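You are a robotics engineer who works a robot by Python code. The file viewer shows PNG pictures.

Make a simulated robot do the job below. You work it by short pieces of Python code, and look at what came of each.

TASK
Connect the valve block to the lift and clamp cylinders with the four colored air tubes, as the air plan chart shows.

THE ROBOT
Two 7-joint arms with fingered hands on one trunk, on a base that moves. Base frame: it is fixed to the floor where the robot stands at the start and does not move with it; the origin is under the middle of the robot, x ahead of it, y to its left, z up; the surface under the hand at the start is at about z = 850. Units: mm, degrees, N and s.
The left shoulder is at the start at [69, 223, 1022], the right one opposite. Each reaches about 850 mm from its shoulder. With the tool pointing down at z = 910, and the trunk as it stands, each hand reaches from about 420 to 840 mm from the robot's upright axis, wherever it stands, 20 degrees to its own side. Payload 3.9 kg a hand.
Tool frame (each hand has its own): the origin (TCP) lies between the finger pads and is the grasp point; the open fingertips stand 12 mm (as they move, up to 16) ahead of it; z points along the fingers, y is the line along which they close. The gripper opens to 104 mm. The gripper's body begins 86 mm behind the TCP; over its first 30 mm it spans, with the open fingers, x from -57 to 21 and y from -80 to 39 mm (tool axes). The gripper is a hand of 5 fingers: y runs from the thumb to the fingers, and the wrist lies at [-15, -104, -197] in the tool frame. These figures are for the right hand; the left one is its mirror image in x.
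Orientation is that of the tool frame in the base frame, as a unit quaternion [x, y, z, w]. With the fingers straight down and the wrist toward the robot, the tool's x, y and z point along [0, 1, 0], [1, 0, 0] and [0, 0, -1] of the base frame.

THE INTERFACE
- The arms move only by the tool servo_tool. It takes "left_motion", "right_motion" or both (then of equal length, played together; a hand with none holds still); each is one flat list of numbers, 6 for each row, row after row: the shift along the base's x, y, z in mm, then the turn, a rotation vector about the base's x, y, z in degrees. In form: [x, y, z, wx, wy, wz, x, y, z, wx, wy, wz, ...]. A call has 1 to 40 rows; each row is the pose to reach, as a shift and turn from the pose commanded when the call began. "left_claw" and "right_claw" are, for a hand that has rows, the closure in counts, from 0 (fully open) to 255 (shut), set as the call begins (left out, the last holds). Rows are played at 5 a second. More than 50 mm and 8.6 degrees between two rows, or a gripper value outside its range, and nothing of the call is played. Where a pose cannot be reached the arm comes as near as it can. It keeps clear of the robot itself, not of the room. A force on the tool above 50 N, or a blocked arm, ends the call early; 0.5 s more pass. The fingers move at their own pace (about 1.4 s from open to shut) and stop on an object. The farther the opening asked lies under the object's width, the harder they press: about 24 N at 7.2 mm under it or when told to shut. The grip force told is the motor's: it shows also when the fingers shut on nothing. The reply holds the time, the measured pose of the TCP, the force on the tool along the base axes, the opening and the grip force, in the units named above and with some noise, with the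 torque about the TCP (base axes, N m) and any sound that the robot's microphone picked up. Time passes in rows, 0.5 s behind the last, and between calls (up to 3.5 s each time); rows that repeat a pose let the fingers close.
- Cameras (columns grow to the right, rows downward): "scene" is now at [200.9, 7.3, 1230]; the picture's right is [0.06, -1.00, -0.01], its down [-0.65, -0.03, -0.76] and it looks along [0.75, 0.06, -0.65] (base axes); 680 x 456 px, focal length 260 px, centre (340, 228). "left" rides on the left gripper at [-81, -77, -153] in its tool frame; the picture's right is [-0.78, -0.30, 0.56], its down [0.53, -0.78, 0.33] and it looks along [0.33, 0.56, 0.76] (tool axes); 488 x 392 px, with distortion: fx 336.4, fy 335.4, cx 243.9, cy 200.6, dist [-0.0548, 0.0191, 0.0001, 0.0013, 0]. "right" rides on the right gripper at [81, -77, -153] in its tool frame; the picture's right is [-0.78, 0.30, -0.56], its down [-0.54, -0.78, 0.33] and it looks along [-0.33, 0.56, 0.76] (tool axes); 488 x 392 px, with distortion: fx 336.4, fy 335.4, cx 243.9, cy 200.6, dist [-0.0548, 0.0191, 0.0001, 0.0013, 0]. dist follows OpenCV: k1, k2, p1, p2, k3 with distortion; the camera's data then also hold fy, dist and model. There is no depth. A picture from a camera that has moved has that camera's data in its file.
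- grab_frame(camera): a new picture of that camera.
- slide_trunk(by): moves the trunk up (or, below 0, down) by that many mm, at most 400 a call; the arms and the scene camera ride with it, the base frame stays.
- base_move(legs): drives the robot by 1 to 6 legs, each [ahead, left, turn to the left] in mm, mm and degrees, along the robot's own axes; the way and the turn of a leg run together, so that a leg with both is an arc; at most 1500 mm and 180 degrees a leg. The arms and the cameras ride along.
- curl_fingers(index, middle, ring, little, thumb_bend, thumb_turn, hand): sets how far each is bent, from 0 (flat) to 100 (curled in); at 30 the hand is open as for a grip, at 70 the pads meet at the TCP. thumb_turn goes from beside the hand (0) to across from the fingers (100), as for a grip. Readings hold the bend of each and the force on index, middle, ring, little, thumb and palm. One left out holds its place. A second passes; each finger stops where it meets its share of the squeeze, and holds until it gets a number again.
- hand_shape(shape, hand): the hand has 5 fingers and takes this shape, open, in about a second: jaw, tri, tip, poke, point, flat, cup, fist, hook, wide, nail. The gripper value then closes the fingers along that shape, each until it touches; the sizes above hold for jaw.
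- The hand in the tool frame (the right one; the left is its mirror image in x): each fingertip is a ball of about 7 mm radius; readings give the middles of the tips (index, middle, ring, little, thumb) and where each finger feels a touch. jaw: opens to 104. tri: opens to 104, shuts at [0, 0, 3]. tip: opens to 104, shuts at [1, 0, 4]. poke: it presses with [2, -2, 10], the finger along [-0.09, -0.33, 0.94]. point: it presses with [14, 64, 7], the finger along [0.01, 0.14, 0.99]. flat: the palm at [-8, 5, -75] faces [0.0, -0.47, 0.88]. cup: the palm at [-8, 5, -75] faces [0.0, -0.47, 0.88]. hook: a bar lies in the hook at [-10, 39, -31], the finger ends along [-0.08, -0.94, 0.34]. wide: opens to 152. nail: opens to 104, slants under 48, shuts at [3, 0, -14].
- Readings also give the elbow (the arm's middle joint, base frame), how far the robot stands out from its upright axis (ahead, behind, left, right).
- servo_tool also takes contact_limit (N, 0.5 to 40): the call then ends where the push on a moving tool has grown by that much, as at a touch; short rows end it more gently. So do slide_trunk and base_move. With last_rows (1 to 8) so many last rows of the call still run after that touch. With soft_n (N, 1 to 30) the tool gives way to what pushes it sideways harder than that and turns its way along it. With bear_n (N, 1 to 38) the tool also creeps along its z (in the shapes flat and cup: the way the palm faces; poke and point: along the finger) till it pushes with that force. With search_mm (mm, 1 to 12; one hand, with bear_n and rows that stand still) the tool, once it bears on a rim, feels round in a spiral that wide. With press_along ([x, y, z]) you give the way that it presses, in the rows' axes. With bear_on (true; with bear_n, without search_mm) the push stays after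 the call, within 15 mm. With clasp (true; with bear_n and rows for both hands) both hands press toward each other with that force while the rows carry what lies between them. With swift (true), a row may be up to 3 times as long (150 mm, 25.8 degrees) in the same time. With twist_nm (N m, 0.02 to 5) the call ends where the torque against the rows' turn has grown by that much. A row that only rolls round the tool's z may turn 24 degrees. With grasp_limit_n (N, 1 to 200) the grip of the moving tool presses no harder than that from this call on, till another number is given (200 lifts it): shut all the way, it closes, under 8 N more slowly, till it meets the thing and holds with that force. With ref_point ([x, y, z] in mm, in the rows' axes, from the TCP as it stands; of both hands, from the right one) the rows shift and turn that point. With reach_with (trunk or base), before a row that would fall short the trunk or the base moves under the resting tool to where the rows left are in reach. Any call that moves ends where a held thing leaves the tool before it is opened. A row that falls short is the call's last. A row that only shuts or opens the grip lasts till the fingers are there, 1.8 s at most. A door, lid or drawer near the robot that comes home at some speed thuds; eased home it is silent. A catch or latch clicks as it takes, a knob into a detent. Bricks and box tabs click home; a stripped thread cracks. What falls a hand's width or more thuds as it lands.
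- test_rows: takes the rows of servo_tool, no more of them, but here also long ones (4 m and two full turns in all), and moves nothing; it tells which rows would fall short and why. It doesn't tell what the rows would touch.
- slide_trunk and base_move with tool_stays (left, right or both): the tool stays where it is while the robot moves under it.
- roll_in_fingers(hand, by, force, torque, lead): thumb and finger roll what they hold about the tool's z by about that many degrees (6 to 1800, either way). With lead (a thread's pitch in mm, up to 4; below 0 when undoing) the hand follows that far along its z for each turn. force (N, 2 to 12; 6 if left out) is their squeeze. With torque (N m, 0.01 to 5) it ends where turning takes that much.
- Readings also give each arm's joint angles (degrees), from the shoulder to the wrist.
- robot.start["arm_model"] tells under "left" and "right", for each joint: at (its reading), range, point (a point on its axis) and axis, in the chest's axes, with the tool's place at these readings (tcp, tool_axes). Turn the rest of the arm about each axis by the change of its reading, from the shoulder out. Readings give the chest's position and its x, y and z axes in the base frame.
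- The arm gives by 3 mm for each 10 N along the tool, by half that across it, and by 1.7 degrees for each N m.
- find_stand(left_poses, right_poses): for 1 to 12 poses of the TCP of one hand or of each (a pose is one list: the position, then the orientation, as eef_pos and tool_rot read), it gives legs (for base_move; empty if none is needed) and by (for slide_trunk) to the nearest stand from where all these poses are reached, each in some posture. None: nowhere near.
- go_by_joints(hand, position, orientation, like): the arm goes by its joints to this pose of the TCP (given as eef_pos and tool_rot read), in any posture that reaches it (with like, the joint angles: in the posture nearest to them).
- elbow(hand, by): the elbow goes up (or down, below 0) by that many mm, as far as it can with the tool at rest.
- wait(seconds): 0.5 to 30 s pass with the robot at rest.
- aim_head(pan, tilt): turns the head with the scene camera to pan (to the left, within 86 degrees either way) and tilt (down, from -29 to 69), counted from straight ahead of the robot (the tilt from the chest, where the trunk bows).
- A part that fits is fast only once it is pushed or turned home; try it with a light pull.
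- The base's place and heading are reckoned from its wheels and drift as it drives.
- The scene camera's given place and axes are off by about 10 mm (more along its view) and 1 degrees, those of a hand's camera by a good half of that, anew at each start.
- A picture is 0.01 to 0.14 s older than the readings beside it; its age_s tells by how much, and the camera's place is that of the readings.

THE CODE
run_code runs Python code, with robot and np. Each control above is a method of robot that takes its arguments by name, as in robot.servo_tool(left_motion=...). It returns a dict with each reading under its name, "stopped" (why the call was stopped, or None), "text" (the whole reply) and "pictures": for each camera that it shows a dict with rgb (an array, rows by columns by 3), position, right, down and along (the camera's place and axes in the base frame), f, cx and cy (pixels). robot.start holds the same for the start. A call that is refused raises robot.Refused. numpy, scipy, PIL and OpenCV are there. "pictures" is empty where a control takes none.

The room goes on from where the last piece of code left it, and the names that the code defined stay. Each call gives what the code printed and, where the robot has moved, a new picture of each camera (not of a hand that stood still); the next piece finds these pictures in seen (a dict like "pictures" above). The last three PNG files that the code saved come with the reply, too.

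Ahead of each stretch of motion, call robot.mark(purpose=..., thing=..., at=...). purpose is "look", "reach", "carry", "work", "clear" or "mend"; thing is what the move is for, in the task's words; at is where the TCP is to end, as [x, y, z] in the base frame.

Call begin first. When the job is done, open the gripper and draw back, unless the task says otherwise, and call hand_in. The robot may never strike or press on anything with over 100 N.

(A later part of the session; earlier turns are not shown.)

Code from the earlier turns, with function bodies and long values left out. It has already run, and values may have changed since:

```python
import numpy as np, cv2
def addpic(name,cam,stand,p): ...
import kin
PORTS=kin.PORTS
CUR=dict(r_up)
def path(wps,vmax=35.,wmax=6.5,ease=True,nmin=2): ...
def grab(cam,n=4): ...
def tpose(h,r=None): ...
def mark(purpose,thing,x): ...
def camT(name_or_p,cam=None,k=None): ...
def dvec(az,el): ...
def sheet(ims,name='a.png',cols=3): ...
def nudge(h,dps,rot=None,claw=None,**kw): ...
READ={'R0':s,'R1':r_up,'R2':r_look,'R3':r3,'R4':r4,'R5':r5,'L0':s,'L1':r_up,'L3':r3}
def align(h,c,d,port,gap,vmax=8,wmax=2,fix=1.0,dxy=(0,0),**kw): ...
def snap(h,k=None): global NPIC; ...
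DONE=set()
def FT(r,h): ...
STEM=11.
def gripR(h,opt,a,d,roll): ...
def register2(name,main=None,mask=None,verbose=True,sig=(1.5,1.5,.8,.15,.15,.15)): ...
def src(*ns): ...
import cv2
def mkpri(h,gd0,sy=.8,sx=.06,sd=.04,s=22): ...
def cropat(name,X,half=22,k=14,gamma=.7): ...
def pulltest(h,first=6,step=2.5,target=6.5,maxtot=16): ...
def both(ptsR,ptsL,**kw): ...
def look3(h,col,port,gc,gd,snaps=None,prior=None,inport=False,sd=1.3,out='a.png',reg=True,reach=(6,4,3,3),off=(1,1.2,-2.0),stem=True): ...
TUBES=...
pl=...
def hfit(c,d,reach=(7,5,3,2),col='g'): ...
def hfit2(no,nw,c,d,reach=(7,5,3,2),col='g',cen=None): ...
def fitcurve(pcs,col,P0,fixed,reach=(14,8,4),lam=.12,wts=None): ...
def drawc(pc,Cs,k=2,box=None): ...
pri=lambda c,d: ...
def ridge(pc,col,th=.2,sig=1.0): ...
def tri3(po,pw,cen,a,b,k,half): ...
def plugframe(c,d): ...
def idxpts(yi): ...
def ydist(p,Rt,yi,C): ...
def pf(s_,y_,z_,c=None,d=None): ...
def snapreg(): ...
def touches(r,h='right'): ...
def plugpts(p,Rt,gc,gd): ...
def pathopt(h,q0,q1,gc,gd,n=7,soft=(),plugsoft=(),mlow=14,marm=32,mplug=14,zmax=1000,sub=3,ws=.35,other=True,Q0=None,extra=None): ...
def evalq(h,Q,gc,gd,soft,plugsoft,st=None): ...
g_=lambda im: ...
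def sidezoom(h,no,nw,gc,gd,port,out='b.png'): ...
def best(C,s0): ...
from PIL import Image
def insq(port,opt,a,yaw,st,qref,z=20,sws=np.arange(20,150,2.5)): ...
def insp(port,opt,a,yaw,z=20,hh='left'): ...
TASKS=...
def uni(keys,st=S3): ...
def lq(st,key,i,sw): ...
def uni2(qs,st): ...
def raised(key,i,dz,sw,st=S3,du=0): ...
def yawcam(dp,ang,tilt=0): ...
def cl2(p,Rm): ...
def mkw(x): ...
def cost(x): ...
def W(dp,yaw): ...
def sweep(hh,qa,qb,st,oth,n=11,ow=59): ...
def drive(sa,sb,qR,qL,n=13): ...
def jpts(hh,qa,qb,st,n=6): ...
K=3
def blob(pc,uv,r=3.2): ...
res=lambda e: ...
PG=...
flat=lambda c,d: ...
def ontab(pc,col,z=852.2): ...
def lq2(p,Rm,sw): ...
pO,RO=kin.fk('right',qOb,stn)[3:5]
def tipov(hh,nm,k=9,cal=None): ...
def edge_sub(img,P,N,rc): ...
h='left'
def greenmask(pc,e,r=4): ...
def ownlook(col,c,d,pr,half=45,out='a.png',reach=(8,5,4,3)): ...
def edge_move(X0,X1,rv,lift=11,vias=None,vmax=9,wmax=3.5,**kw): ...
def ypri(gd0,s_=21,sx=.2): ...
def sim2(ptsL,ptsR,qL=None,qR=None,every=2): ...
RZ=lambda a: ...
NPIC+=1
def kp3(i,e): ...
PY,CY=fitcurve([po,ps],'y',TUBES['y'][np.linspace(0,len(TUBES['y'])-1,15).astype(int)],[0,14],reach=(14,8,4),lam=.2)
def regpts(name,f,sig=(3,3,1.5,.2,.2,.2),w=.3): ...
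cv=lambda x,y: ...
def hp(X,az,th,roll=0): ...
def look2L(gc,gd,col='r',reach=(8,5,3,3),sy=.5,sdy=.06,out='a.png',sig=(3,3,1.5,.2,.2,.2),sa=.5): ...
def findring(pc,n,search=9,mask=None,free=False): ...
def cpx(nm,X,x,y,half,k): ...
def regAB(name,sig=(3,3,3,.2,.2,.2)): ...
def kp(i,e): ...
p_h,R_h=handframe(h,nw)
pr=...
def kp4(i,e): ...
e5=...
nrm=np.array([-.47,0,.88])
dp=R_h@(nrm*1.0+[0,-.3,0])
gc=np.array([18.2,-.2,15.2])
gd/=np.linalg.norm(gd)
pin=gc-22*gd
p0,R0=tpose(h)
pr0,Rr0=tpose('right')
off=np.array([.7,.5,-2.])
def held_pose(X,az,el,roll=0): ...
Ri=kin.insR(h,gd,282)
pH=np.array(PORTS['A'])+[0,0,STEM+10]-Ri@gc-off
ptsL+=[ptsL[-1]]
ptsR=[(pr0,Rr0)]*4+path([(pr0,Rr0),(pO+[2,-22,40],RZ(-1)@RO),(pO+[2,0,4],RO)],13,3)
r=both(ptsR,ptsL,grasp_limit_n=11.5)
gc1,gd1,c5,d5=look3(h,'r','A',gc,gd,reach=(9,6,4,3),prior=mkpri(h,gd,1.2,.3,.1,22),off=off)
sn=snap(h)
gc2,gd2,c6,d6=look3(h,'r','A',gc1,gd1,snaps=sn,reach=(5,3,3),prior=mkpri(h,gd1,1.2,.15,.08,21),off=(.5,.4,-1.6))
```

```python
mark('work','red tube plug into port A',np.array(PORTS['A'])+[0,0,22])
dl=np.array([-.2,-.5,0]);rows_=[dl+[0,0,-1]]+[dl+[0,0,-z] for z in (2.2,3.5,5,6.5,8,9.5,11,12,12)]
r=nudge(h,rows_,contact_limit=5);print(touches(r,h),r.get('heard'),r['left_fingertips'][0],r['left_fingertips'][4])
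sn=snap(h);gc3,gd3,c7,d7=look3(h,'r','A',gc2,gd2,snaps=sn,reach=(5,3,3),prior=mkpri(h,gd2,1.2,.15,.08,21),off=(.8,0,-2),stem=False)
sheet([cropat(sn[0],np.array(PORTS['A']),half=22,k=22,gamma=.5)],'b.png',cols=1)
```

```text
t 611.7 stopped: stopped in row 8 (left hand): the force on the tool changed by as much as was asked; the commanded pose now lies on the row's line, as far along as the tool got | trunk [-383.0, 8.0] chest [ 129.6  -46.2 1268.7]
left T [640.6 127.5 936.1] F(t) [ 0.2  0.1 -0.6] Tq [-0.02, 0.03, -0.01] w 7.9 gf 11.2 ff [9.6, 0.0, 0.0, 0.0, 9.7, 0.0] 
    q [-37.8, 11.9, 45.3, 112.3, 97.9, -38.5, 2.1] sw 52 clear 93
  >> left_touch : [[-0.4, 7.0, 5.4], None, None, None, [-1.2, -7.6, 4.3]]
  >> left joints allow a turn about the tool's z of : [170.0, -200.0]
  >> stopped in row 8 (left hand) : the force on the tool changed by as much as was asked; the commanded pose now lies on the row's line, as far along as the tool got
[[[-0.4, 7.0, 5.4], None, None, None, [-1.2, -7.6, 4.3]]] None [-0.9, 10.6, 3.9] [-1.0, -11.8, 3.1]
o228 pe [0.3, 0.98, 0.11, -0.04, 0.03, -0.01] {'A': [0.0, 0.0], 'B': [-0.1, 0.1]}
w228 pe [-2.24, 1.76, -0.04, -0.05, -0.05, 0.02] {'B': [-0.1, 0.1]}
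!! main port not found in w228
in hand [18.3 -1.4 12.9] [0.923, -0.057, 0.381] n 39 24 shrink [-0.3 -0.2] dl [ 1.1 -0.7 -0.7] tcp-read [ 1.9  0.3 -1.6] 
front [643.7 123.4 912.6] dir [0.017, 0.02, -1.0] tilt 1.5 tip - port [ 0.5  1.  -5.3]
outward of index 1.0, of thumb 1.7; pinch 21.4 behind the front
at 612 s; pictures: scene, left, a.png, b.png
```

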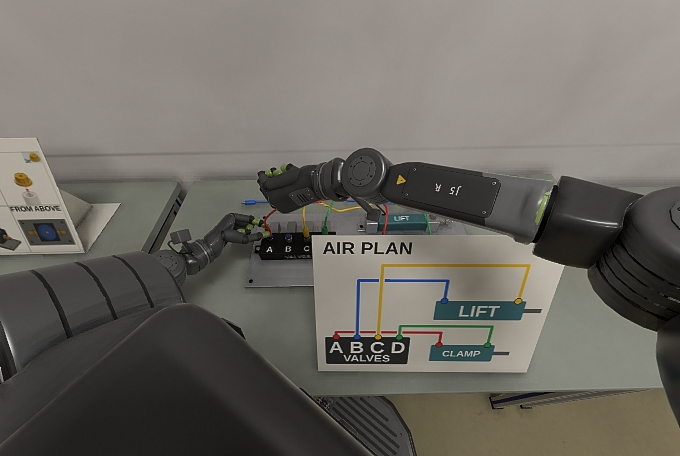

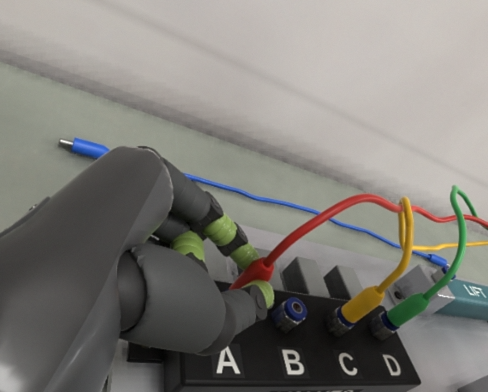

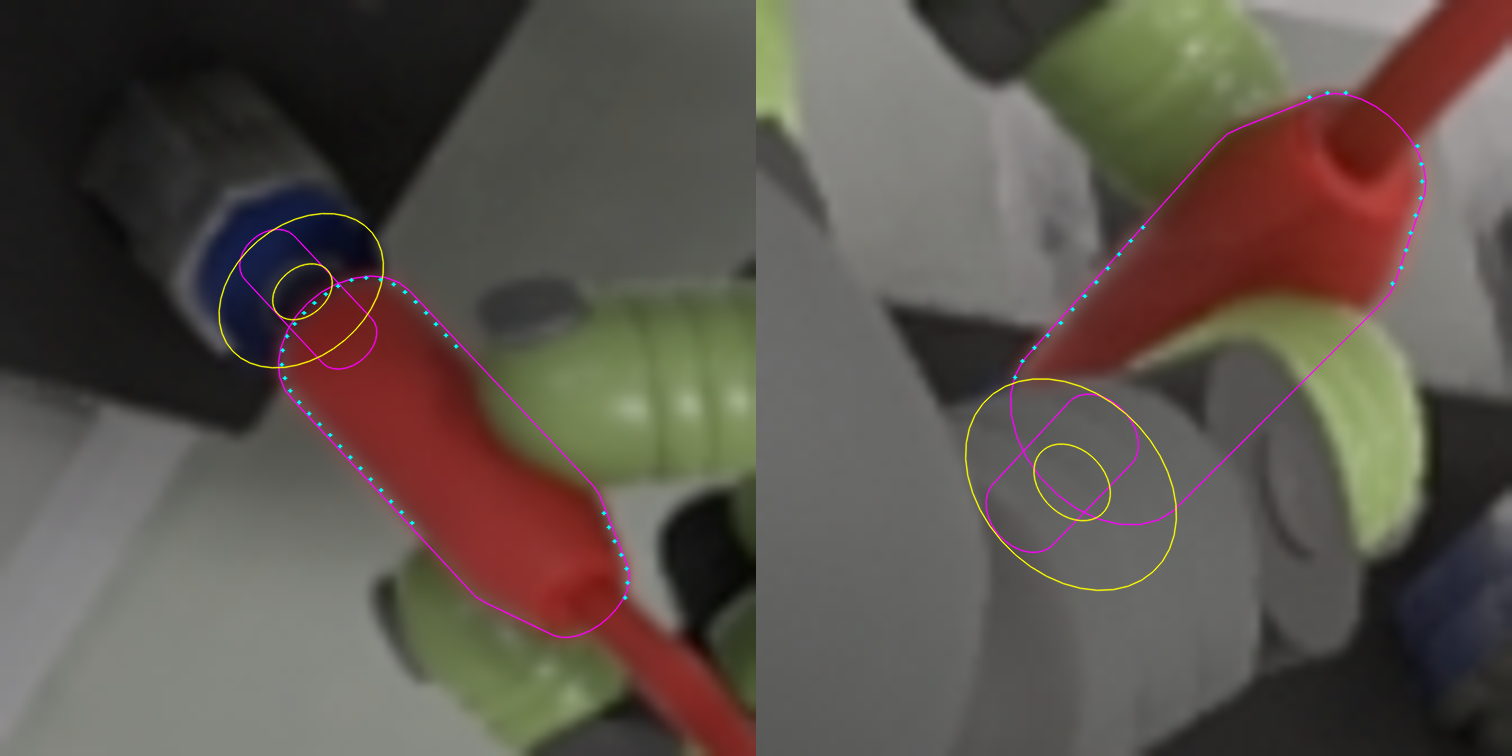

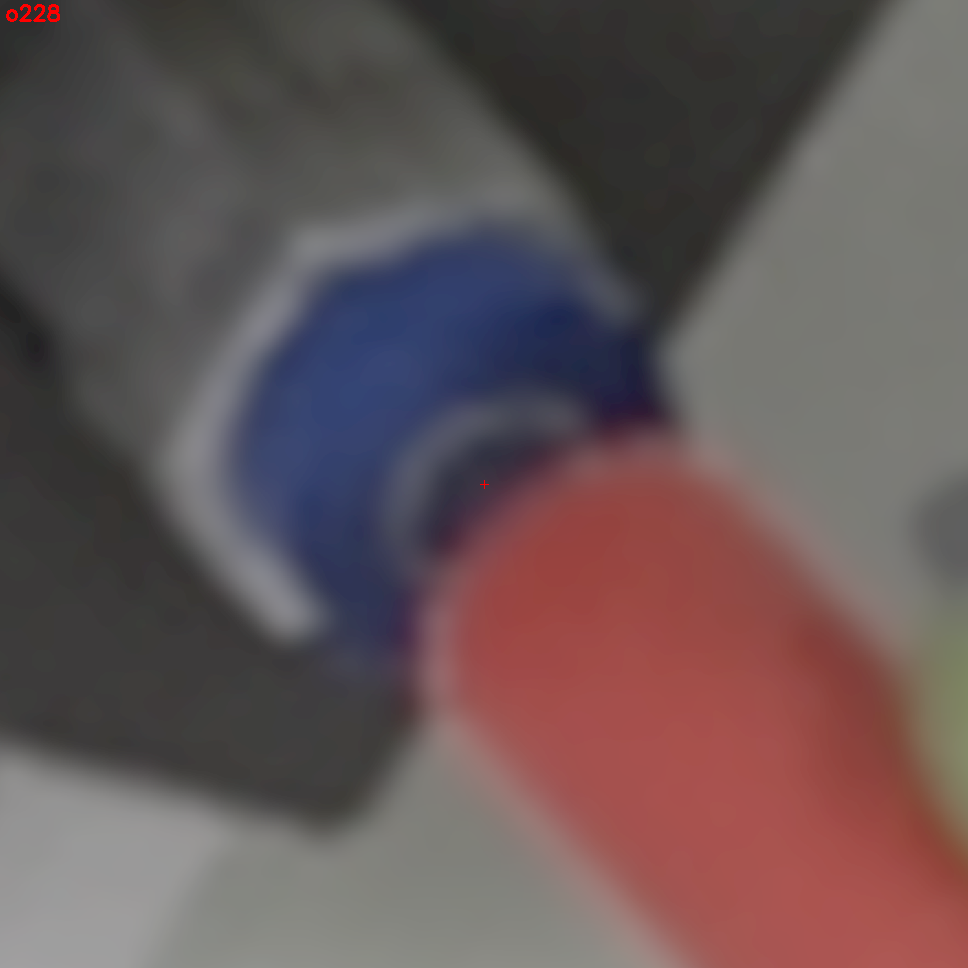

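```python
r=nudge(h,[[0,0,0]]+[[0,-.04*z,-z] for z in (2,4.5,7,9.5,11.5,13,13)],grasp_limit_n=200);print(r['left_fingertips'][0],r['left_fingertips'][4],touches(r,h),r.get('heard'),FT(r,h))
sn=snap(h);gc3,gd3,c7,d7=look3(h,'r','A',gc3,gd3,snaps=sn,reach=(7,4,3,3),inport=True,stem=False,off=(.8,0,-2))
```

```text
t 613.7 stopped: None | trunk [-383.0, 8.0] chest [ 127.7  -47.2 1268.3]
left T [642.  126.8 930.8] F(t) [ 0.4  2.8 14.5] Tq [-0.07, -0.05, 0.02] w 6.0 gf 23.8 ff [23.6, 0.1, 0.0, 0.1, 23.2, 0.1] 
    q [-38.5, 13.1, 43.6, 110.9, 101.1, -36.2, -0.9] sw 54 clear 86
  >> left_touch : [[-1.2, 5.8, 5.1], None, None, None, [-3.0, -6.8, 4.0]]
  >> left joints allow a turn about the tool's z of : [170.0, -10.0]
[-1.0, 10.1, 4.4] [-3.0, -11.4, 2.6] [[[-1.2, 5.8, 5.1], None, None, None, [-3.0, -6.8, 4.0]]] None [ 0.4  2.8 14.5]
o229 pe [0.58, 1.47, 0.06, -0.06, 0.05, -0.01] {'A': [0.0, 0.0], 'B': [-0.3, -0.0]}
w229 pe [-0.6, 1.73, -0.07, -0.05, -0.02, 0.01] {'B': [-0.0, 0.1]}
!! main port not found in w229
in hand [15.6 -1.7 11.5] [0.944, -0.075, 0.32] n 38 22 shrink [-0.3 -0.2] dl [ 0.  -0.6  0.3] tcp-read [ 0.5 -0.1 -1.5] 
front [643.4 122.3 910.3] dir [-0.005, 0.073, -0.997] tilt 4.2 tip - port [ 0.   0.4 -7.6]
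outward of index 1.4, of thumb 2.5; pinch 19.3 behind the front
at 614 s; pictures: scene, left, a.png
```

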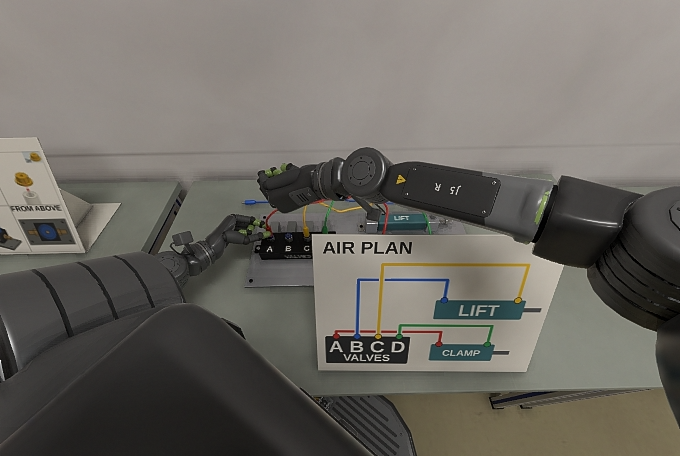

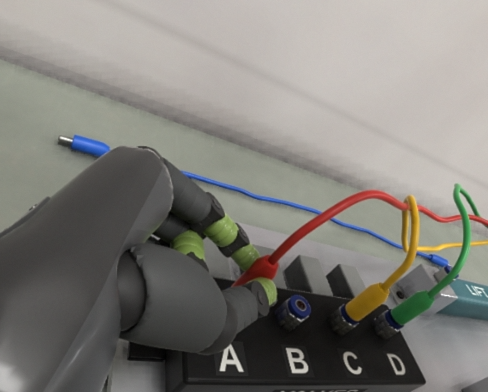

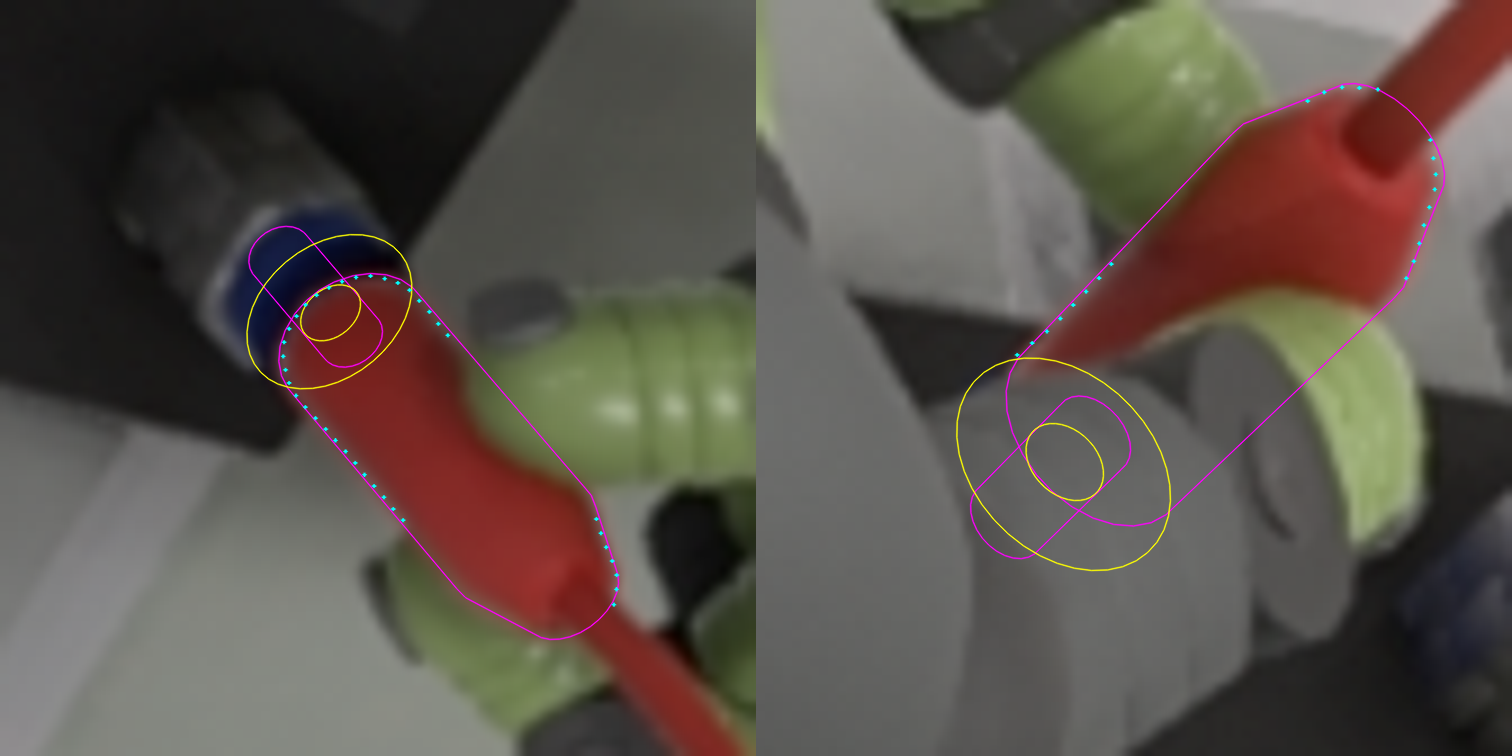

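```python
dl=np.array([0,.3,0])
r=nudge(h,[dl*.5+[0,0,-1.5],dl+[0,0,-3.5]]+[dl+[0,0,-z] for z in (5.5,7.5,9.5,11,11)],contact_limit=12);print(r['left_fingertips'][0],r['left_fingertips'][4],touches(r,h),r.get('heard'))
sn=snap(h);gc3,gd3,c7,d7=look3(h,'r','A',gc3,gd3,snaps=sn,reach=(7,4,3,3),inport=True,stem=False,off=(.8,0,-2))
```

```text
t 615.3 stopped: None | trunk [-383.0, 8.0] chest [ 126.8  -46.1 1267.9]
left T [641.4 129.  921.3] F(t) [-1.6  6.1 20.1] Tq [0.02, -0.15, -0.05] w 6.5 gf 23.5 ff [25.5, 0.0, 0.0, 0.0, 26.0, 0.1] 
    q [-37.4, 12.2, 43.7, 109.0, 102.5, -37.2, -4.0] sw 53 clear 75
  >> left_touch : [[-2.1, 6.6, 4.7], None, None, None, [-6.3, -5.9, 4.2]]
  >> left joints allow a turn about the tool's z of : [170.0, -10.0]
  >> heard : snap
[-1.0, 10.1, 4.4] [-7.7, -10.0, 1.6] [[[-2.1, 6.6, 4.7], None, None, None, [-6.3, -5.9, 4.2]]] snap
o230 pe [0.54, 1.59, 0.28, -0.06, 0.04, -0.02] {'B': [0.0, 0.1]}
!! main port not found in o230
w230 pe [-0.24, 2.15, -0.09, -0.05, -0.01, 0.01] {'B': [-0.0, 0.1]}
!! main port not found in w230
in hand [10.6 -1.3 11.1] [0.936, -0.105, 0.336] n 34 23 shrink [-0.2 -0.2] dl [ 0.2 -0.7  0.3] tcp-read [ 0.7 -0.4 -0.6] 
front [643.4 122.6 906.6] dir [-0.024, 0.046, -0.999] tilt 3.0 tip - port [ -0.2   0.4 -11.4]
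outward of index 2.4, of thumb 2.8; pinch 16.9 behind the front
at 615 s; pictures: scene, left, a.png
```

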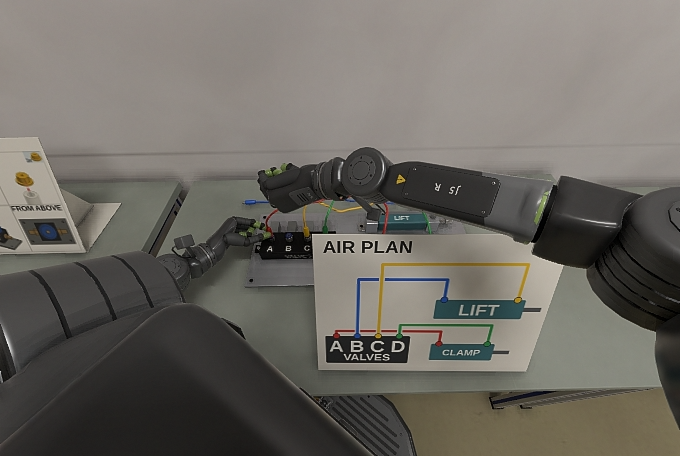

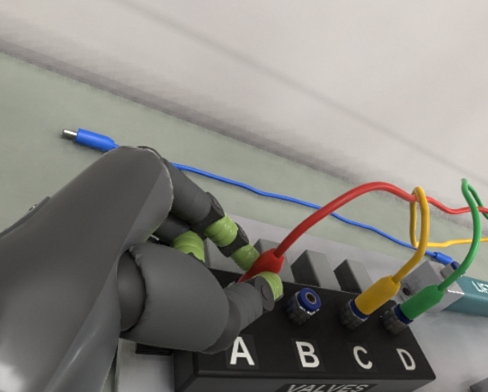

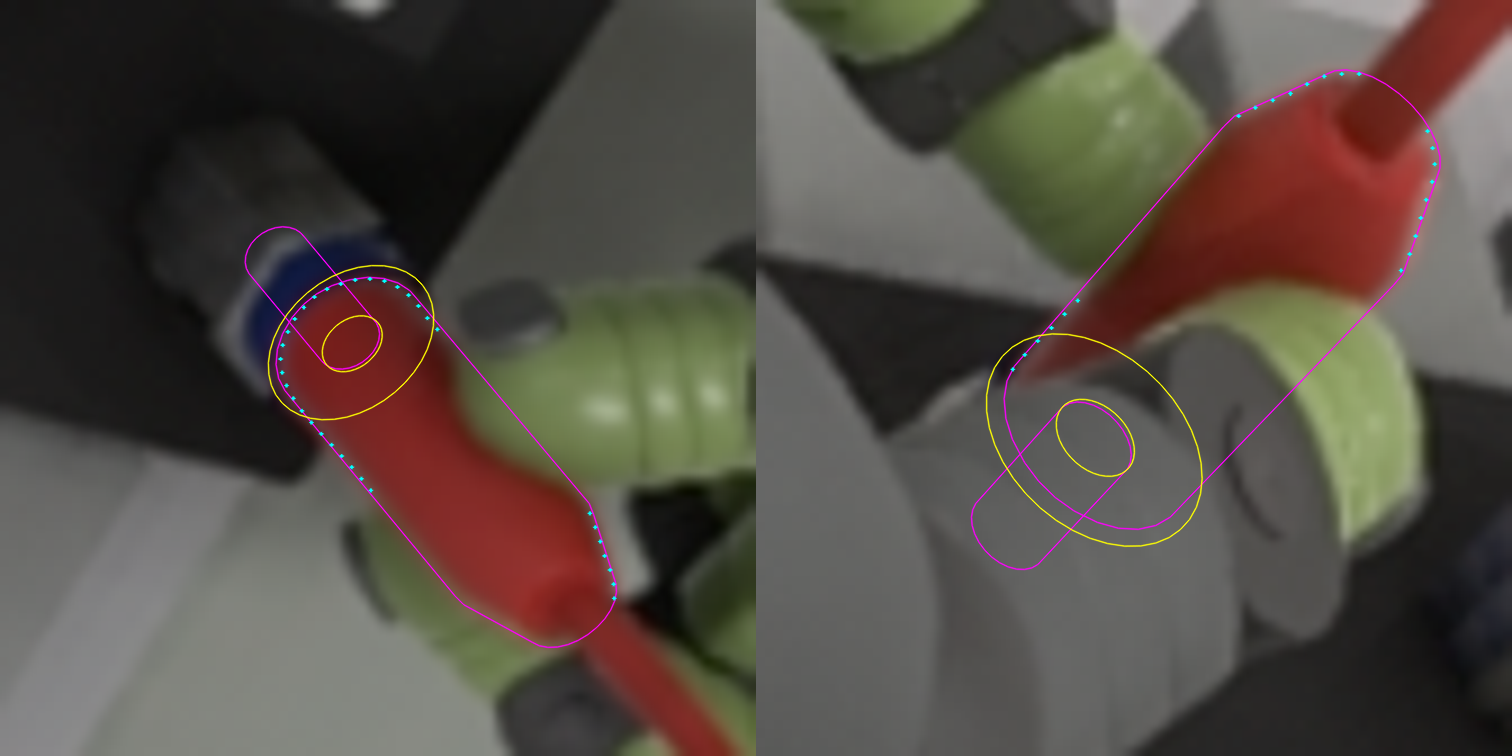

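```python
mark('work','light check pull on the red plug in port A',tpose(h)[0]+[0,0,8])
r=nudge(h,[[0,-.1*z,z] for z in (4,8,11.5,13)],grasp_limit_n=15);print(r['left_fingertips'][0],r['left_fingertips'][4],touches(r,h))
r=pulltest(h,first=3,step=2,target=6.0,maxtot=9);print(touches(r,h))
sn=snap(h);gc3,gd3,c7,d7=look3(h,'r','A',gc3+[3,0,1],gd3,snaps=sn,reach=(7,4,3,3),inport=True,stem=False,off=(.8,0,-2))
```

```text
t 616.6 stopped: None | trunk [-383.0, 8.0] chest [ 130.5  -45.4 1269.5]
left T [640.2 128.3 925.2] F(t) [ 0.6  4.1 -0.5] Tq [0.03, 0.0, 0.0] w 6.8 gf 15.4 ff [15.6, 0.1, 0.0, 0.0, 13.3, 0.1] 
    q [-39.3, 13.4, 42.7, 110.7, 101.6, -35.1, -1.6] sw 55 clear 83
  >> left_touch : [[-0.8, 7.9, 4.9], None, None, None, [-4.5, -5.2, 3.7]]
  >> left joints allow a turn about the tool's z of : [170.0, -10.0]
[-1.5, 11.4, 3.3] [-4.4, -10.5, 2.3] [[[-0.8, 7.9, 4.9], None, None, None, [-4.5, -5.2, 3.7]]]
up 3 rose 0.5 F [ 0.4  4.3 -3.7] [-1.4, 4.1, -3.7] None [-1.5, 11.4, 3.3] [-3.9, -10.2, 1.9]
up 5 rose 1.9 F [ 0.2  4.2 -9.4] [-1.5, 3.9, -9.4] None [-3.8, 12.0, 4.5] [-3.9, -10.2, 1.9]
[[[-3.0, 6.6, 5.1], None, None, None, [-3.9, -4.8, 4.7]]]
o231 pe [-0.37, 2.13, 0.12, -0.06, -0.0, -0.04] {'B': [-0.0, 0.1]}
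!! main port not found in o231
w231 pe [-0.19, 0.78, -0.05, -0.03, -0.01, 0.01] {'B': [-0.0, 0.1]}
!! main port not found in w231
in hand [14.9  0.2 12.5] [0.951, -0.042, 0.306] n 36 24 shrink [-0.2 -0.2] dl [ 0.3 -0.5  0.2] tcp-read [-0.1 -0.1 -1.7] 
front [643.4 122.5 906.8] dir [0.011, 0.107, -0.994] tilt 6.2 tip - port [  0.2   1.  -11. ]
outward of index 1.9, of thumb 4.3; pinch 20.7 behind the front
at 618 s; pictures: scene, left, a.png
```

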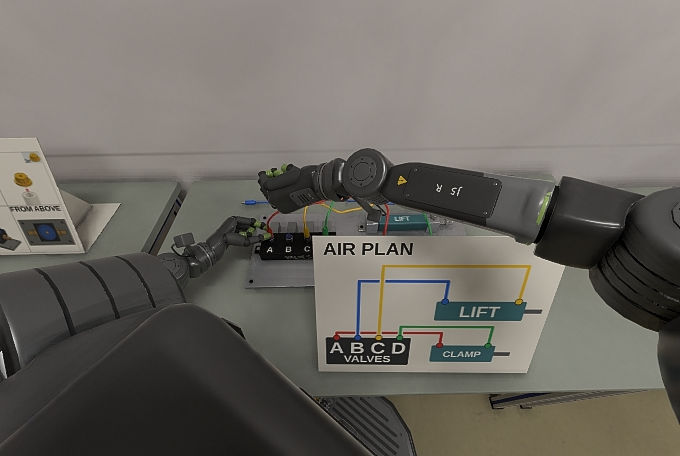

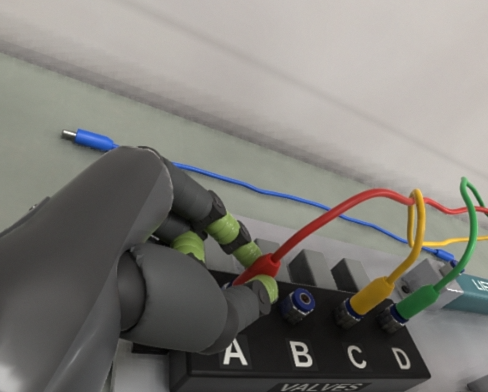

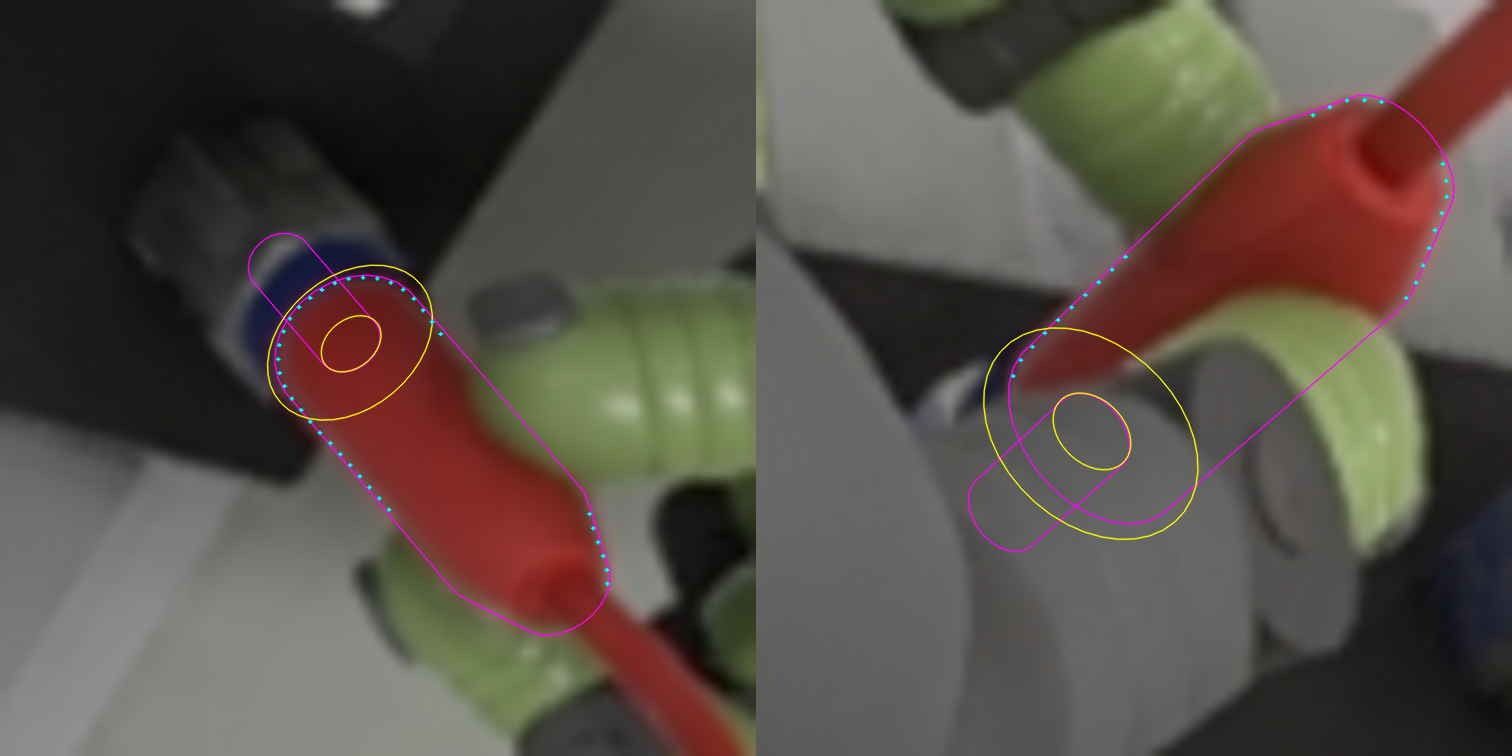

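```python
mark('clear','red tube plug in port A',tpose(h)[0]+[-4,26,14])
r=nudge(h,[[0,0,-3],[0,0,-3],[-1,5,-1],[-2.5,14,4],[-4,24,10],[-4.5,28,13]],claw=180);print(touches(r,h),r.get('heard'))
DONE.add('A')
no,nw=snap(h);regAB(no,(2,2,1.5,.15,.15,.15));regAB(nw);NPIC+=1;ns=f's{NPIC}';addpic(ns,'scene',K,grab('scene',10));READ[ns]=CUR;register2(ns,sig=(2,2,2,.2,.2,.2));ps,po,pw=camT(ns),camT(no),camT(nw)
sheet([cropat(no,np.array(PORTS['A'])+[0,0,12],30,14,.6),cropat(nw,np.array(PORTS['A'])+[0,0,12],42,10,.6)],'a.png',cols=2)
```

```text
t 619.4 stopped: None | trunk [-383.0, 8.0] chest [ 130.2  -46.6 1269.9]
left T [634.9 154.3 945. ] F(t) [-0.4  0.7 -0.5] Tq [0.04, 0.01, 0.02] w 32.5 gf 0.0 ff [0.0, 0.0, 0.0, 0.0, 0.0, 0.1] 
    q [-41.8, 14.2, 47.5, 111.3, 105.2, -38.4, -1.3] sw 58 clear 102
  >> left joints allow a turn about the tool's z of : [170.0, -10.0]
[] None
o232 [-0.48, 2.19, 0.28, -0.04, -0.0, -0.03] [[-0.0, 0.0]]
['B', 'hBL'] o232 [-0.71, 2.13, -0.4, -0.06, 0.15, -0.08] [[-0.1, -0.0], [0.2, 0.1]]
w232 [-1.43, 2.32, -0.3, -0.04, -0.02, 0.02] [[-0.0, 0.0]]
['B'] w232 [-1.43, 2.32, -0.3, -0.04, -0.02, 0.02] [[-0.0, 0.0]]
s233 pe [0.2, 0.65, 0.03, -0.08, 0.02, -0.02] {'B': [0.0, 0.1]}
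at 619 s; pictures: scene, left, a.png
```

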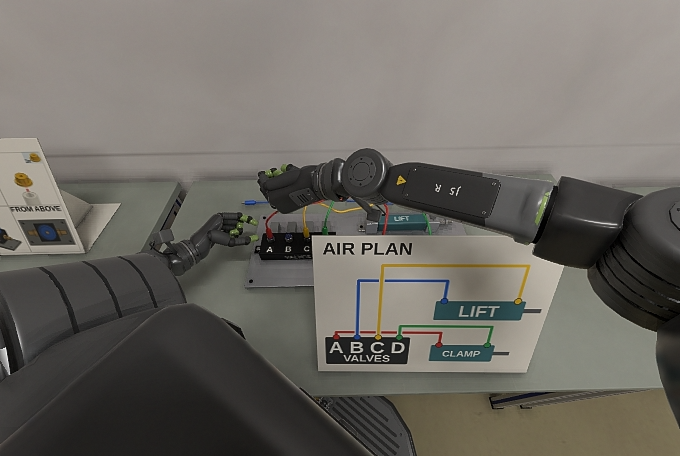

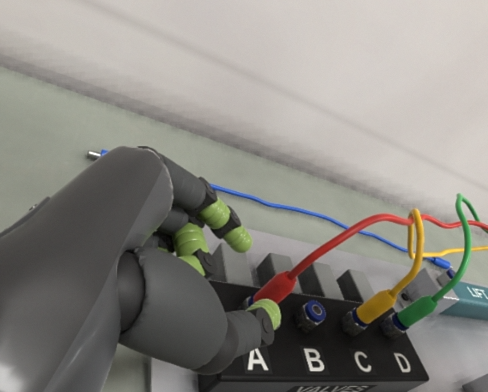

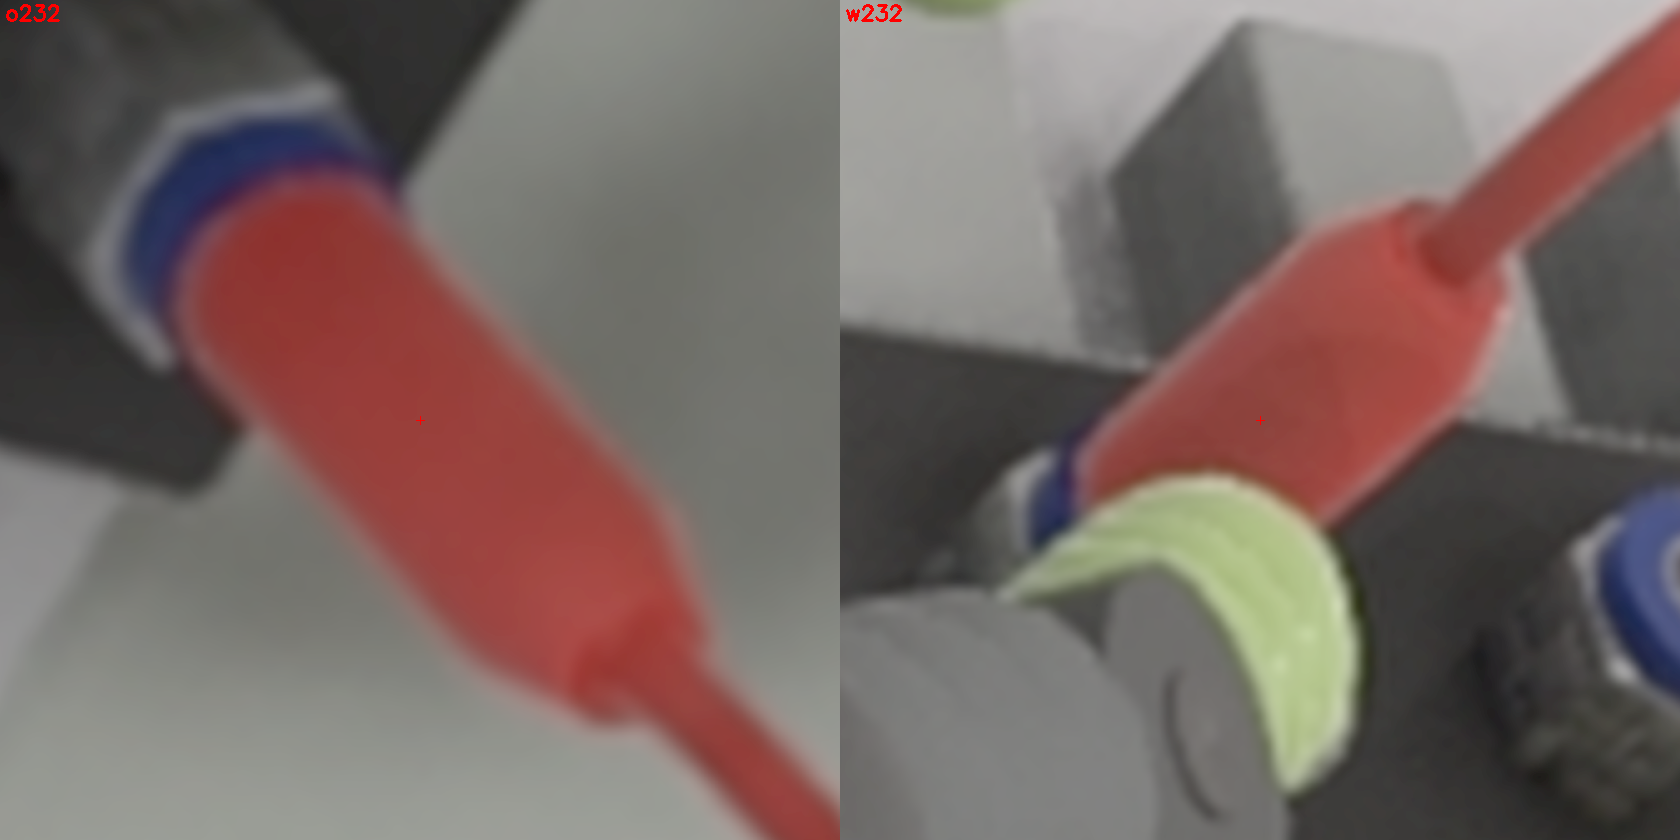

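```python
PR,CRr=fitcurve([po,pw,ps],'r',[[643.4,121,940],[646,113,968],[662,90,992],[685,55,985],[705,10,955],[715,-40,932],[712,-90,938],[690,-132,960],[662,-160,979],[625,-166,980],[598,-162,972],[590,-160,950]],[0,8,9,10,11],reach=(24,14,8,4),lam=.15);print(PR.round().tolist(),np.linalg.norm(np.diff(CRr,axis=0),axis=1).sum())
PY,CY=fitcurve([po,pw,ps],'y',PY,[0,11,12,13,14],reach=(14,8,4),lam=.2);print(PY.round().tolist())
PG,CG=fitcurve([po,pw,ps],'g',PG,[0,7,8,9,10,11],reach=(14,8,4),lam=.25);print(PG.round().tolist())
Cs=[(CY,(255,0,255)),(CRr,(0,255,255)),(CG,(255,255,255))]
sheet([drawc(ps,Cs,4,(220,170,460,250)),drawc(po,Cs,4,(0,0,240,200)),drawc(pw,Cs,4,(248,170,488,350))],'a.png',cols=2)
```

```text
[[643.0, 121.0, 940.0], [643.0, 116.0, 969.0], [652.0, 100.0, 985.0], [664.0, 74.0, 990.0], [671.0, 38.0, 987.0], [676.0, -8.0, 998.0], [689.0, -62.0, 997.0], [684.0, -121.0, 985.0], [662.0, -160.0, 979.0], [625.0, -166.0, 980.0], [598.0, -162.0, 972.0], [590.0, -160.0, 950.0]] 422.5291475101799
[[645.0, 27.0, 940.0], [651.0, 28.0, 970.0], [668.0, 25.0, 982.0], [687.0, 22.0, 987.0], [700.0, 6.0, 977.0], [705.0, -21.0, 956.0], [709.0, -54.0, 930.0], [723.0, -89.0, 919.0], [733.0, -129.0, 921.0], [738.0, -169.0, 934.0], [738.0, -209.0, 954.0], [737.0, -247.0, 971.0], [732.0, -282.0, 974.0], [724.0, -308.0, 967.0], [712.0, -318.0, 950.0]]
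[[646.0, -21.0, 940.0], [670.0, -37.0, 982.0], [711.0, -58.0, 991.0], [743.0, -90.0, 989.0], [763.0, -128.0, 984.0], [768.0, -167.0, 973.0], [757.0, -202.0, 963.0], [733.0, -230.0, 963.0], [697.0, -250.0, 972.0], [658.0, -263.0, 976.0], [622.0, -266.0, 980.0], [591.0, -270.0, 950.0]]
at 619 s; pictures: a.png
```

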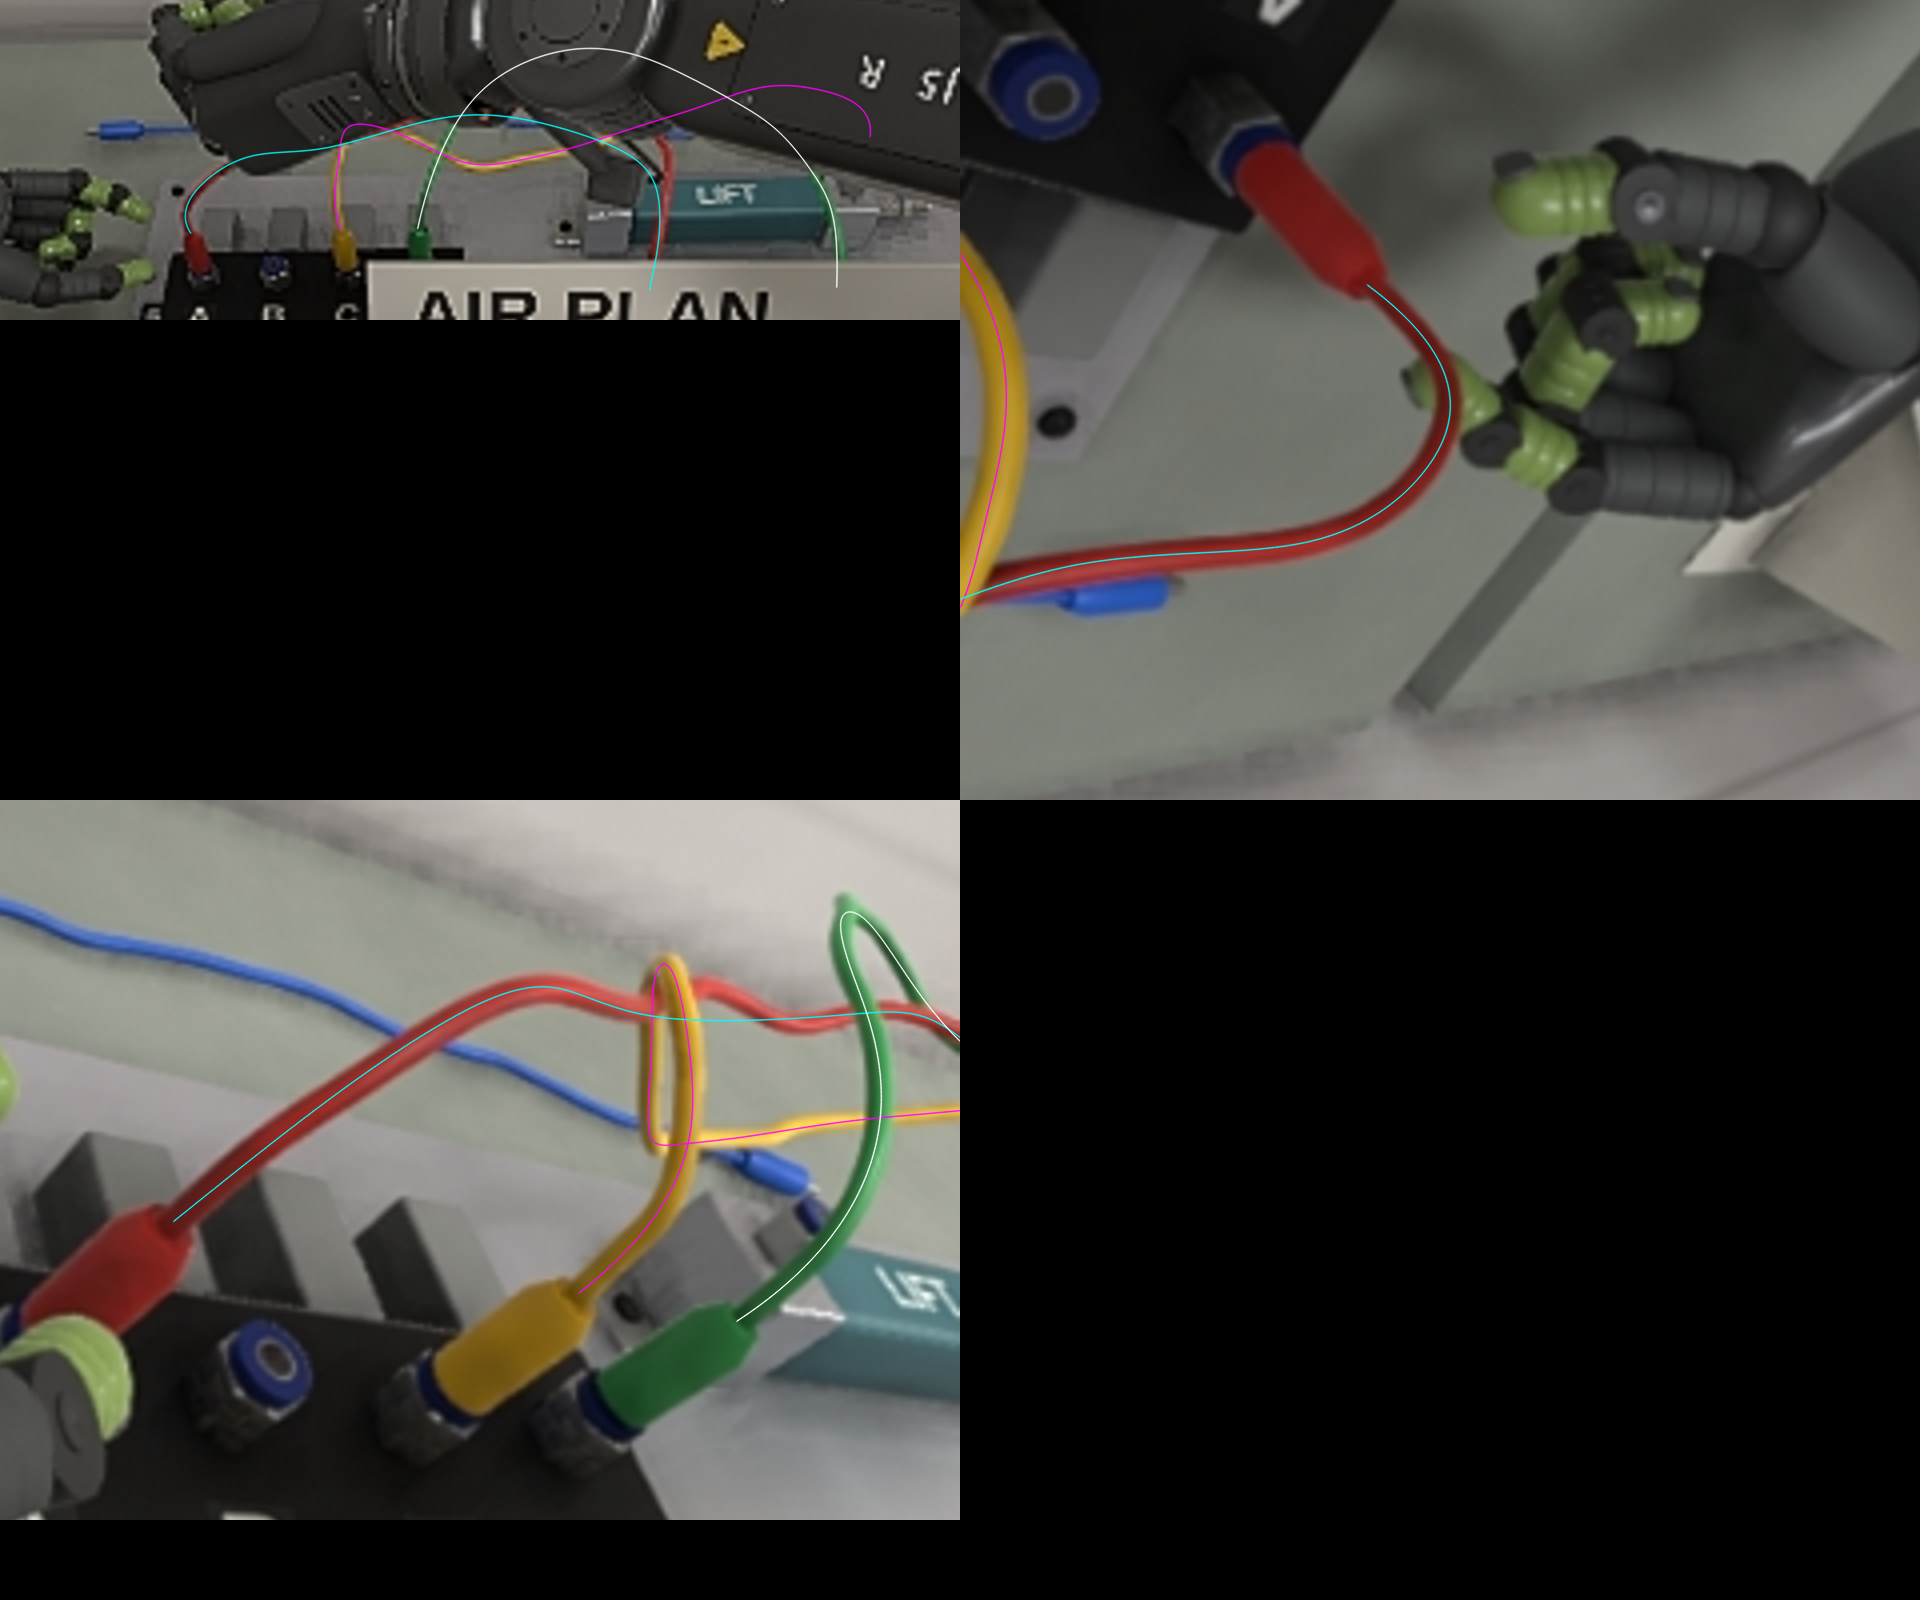

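```python
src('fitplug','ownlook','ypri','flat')
TUBES['r']=CRr[::8];TUBES['y']=CY[::8];TUBES['g']=CG[::8]
print({k:(len(v)) for k,v in TUBES.items()});print(TUBES['b'].round())
print(TASKS.keys() if 'TASKS' in globals() else None)
ps=grab('scene',6);pl=grab('left',6);pr=grab('right',6)
Image.fromarray(ps['rgb']).resize((1700,1140),Image.BICUBIC).save('a.png')
sheet([cv2.resize(g_(p['rgb']),None,fx=2,fy=2,interpolation=cv2.INTER_CUBIC) for p in (pl,pr)],'b.png',cols=2)
```

```text
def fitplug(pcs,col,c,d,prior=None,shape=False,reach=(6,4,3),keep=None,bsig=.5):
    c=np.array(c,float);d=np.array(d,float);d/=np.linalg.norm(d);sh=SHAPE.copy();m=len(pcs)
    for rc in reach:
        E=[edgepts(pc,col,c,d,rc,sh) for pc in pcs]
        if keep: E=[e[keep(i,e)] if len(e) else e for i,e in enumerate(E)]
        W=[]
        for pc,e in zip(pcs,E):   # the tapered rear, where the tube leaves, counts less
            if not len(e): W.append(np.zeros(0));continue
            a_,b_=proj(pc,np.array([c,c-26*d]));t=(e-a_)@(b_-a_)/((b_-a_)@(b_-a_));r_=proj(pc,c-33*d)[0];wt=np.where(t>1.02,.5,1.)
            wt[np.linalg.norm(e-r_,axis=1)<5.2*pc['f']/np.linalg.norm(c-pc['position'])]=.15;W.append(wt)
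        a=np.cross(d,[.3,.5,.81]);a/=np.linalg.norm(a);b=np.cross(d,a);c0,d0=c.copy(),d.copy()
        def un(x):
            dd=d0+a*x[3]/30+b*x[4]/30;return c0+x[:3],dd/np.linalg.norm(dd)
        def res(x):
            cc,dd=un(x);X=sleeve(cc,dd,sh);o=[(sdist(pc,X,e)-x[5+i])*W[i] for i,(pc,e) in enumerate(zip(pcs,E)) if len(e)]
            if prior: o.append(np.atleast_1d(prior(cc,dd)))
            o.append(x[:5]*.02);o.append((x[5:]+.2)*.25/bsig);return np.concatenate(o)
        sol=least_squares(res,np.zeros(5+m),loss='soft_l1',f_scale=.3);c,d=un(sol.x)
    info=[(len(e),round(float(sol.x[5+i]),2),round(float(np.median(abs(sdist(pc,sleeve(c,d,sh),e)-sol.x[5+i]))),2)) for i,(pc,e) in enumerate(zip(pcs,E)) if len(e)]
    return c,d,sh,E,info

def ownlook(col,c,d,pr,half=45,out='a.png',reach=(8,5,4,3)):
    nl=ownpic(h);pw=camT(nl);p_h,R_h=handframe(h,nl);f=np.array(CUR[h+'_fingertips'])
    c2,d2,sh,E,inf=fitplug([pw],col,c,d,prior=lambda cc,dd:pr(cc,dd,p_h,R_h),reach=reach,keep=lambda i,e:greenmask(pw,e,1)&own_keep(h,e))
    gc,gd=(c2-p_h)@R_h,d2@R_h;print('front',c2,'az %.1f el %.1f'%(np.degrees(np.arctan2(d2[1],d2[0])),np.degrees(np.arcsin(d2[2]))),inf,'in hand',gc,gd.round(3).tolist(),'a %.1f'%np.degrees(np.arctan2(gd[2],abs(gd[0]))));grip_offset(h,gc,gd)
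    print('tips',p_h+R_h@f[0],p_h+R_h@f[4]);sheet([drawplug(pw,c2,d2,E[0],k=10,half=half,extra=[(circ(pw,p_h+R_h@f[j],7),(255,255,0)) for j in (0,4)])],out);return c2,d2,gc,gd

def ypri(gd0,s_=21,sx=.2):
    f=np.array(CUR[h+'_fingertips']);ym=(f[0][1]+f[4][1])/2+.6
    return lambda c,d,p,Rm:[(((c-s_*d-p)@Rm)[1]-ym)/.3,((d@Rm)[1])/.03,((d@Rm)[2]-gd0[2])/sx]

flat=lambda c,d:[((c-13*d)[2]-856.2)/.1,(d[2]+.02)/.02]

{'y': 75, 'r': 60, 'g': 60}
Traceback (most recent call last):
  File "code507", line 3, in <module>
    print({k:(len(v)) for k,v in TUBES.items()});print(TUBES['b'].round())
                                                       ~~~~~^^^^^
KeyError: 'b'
at 619 s; pictures: none, as the robot has not moved
```

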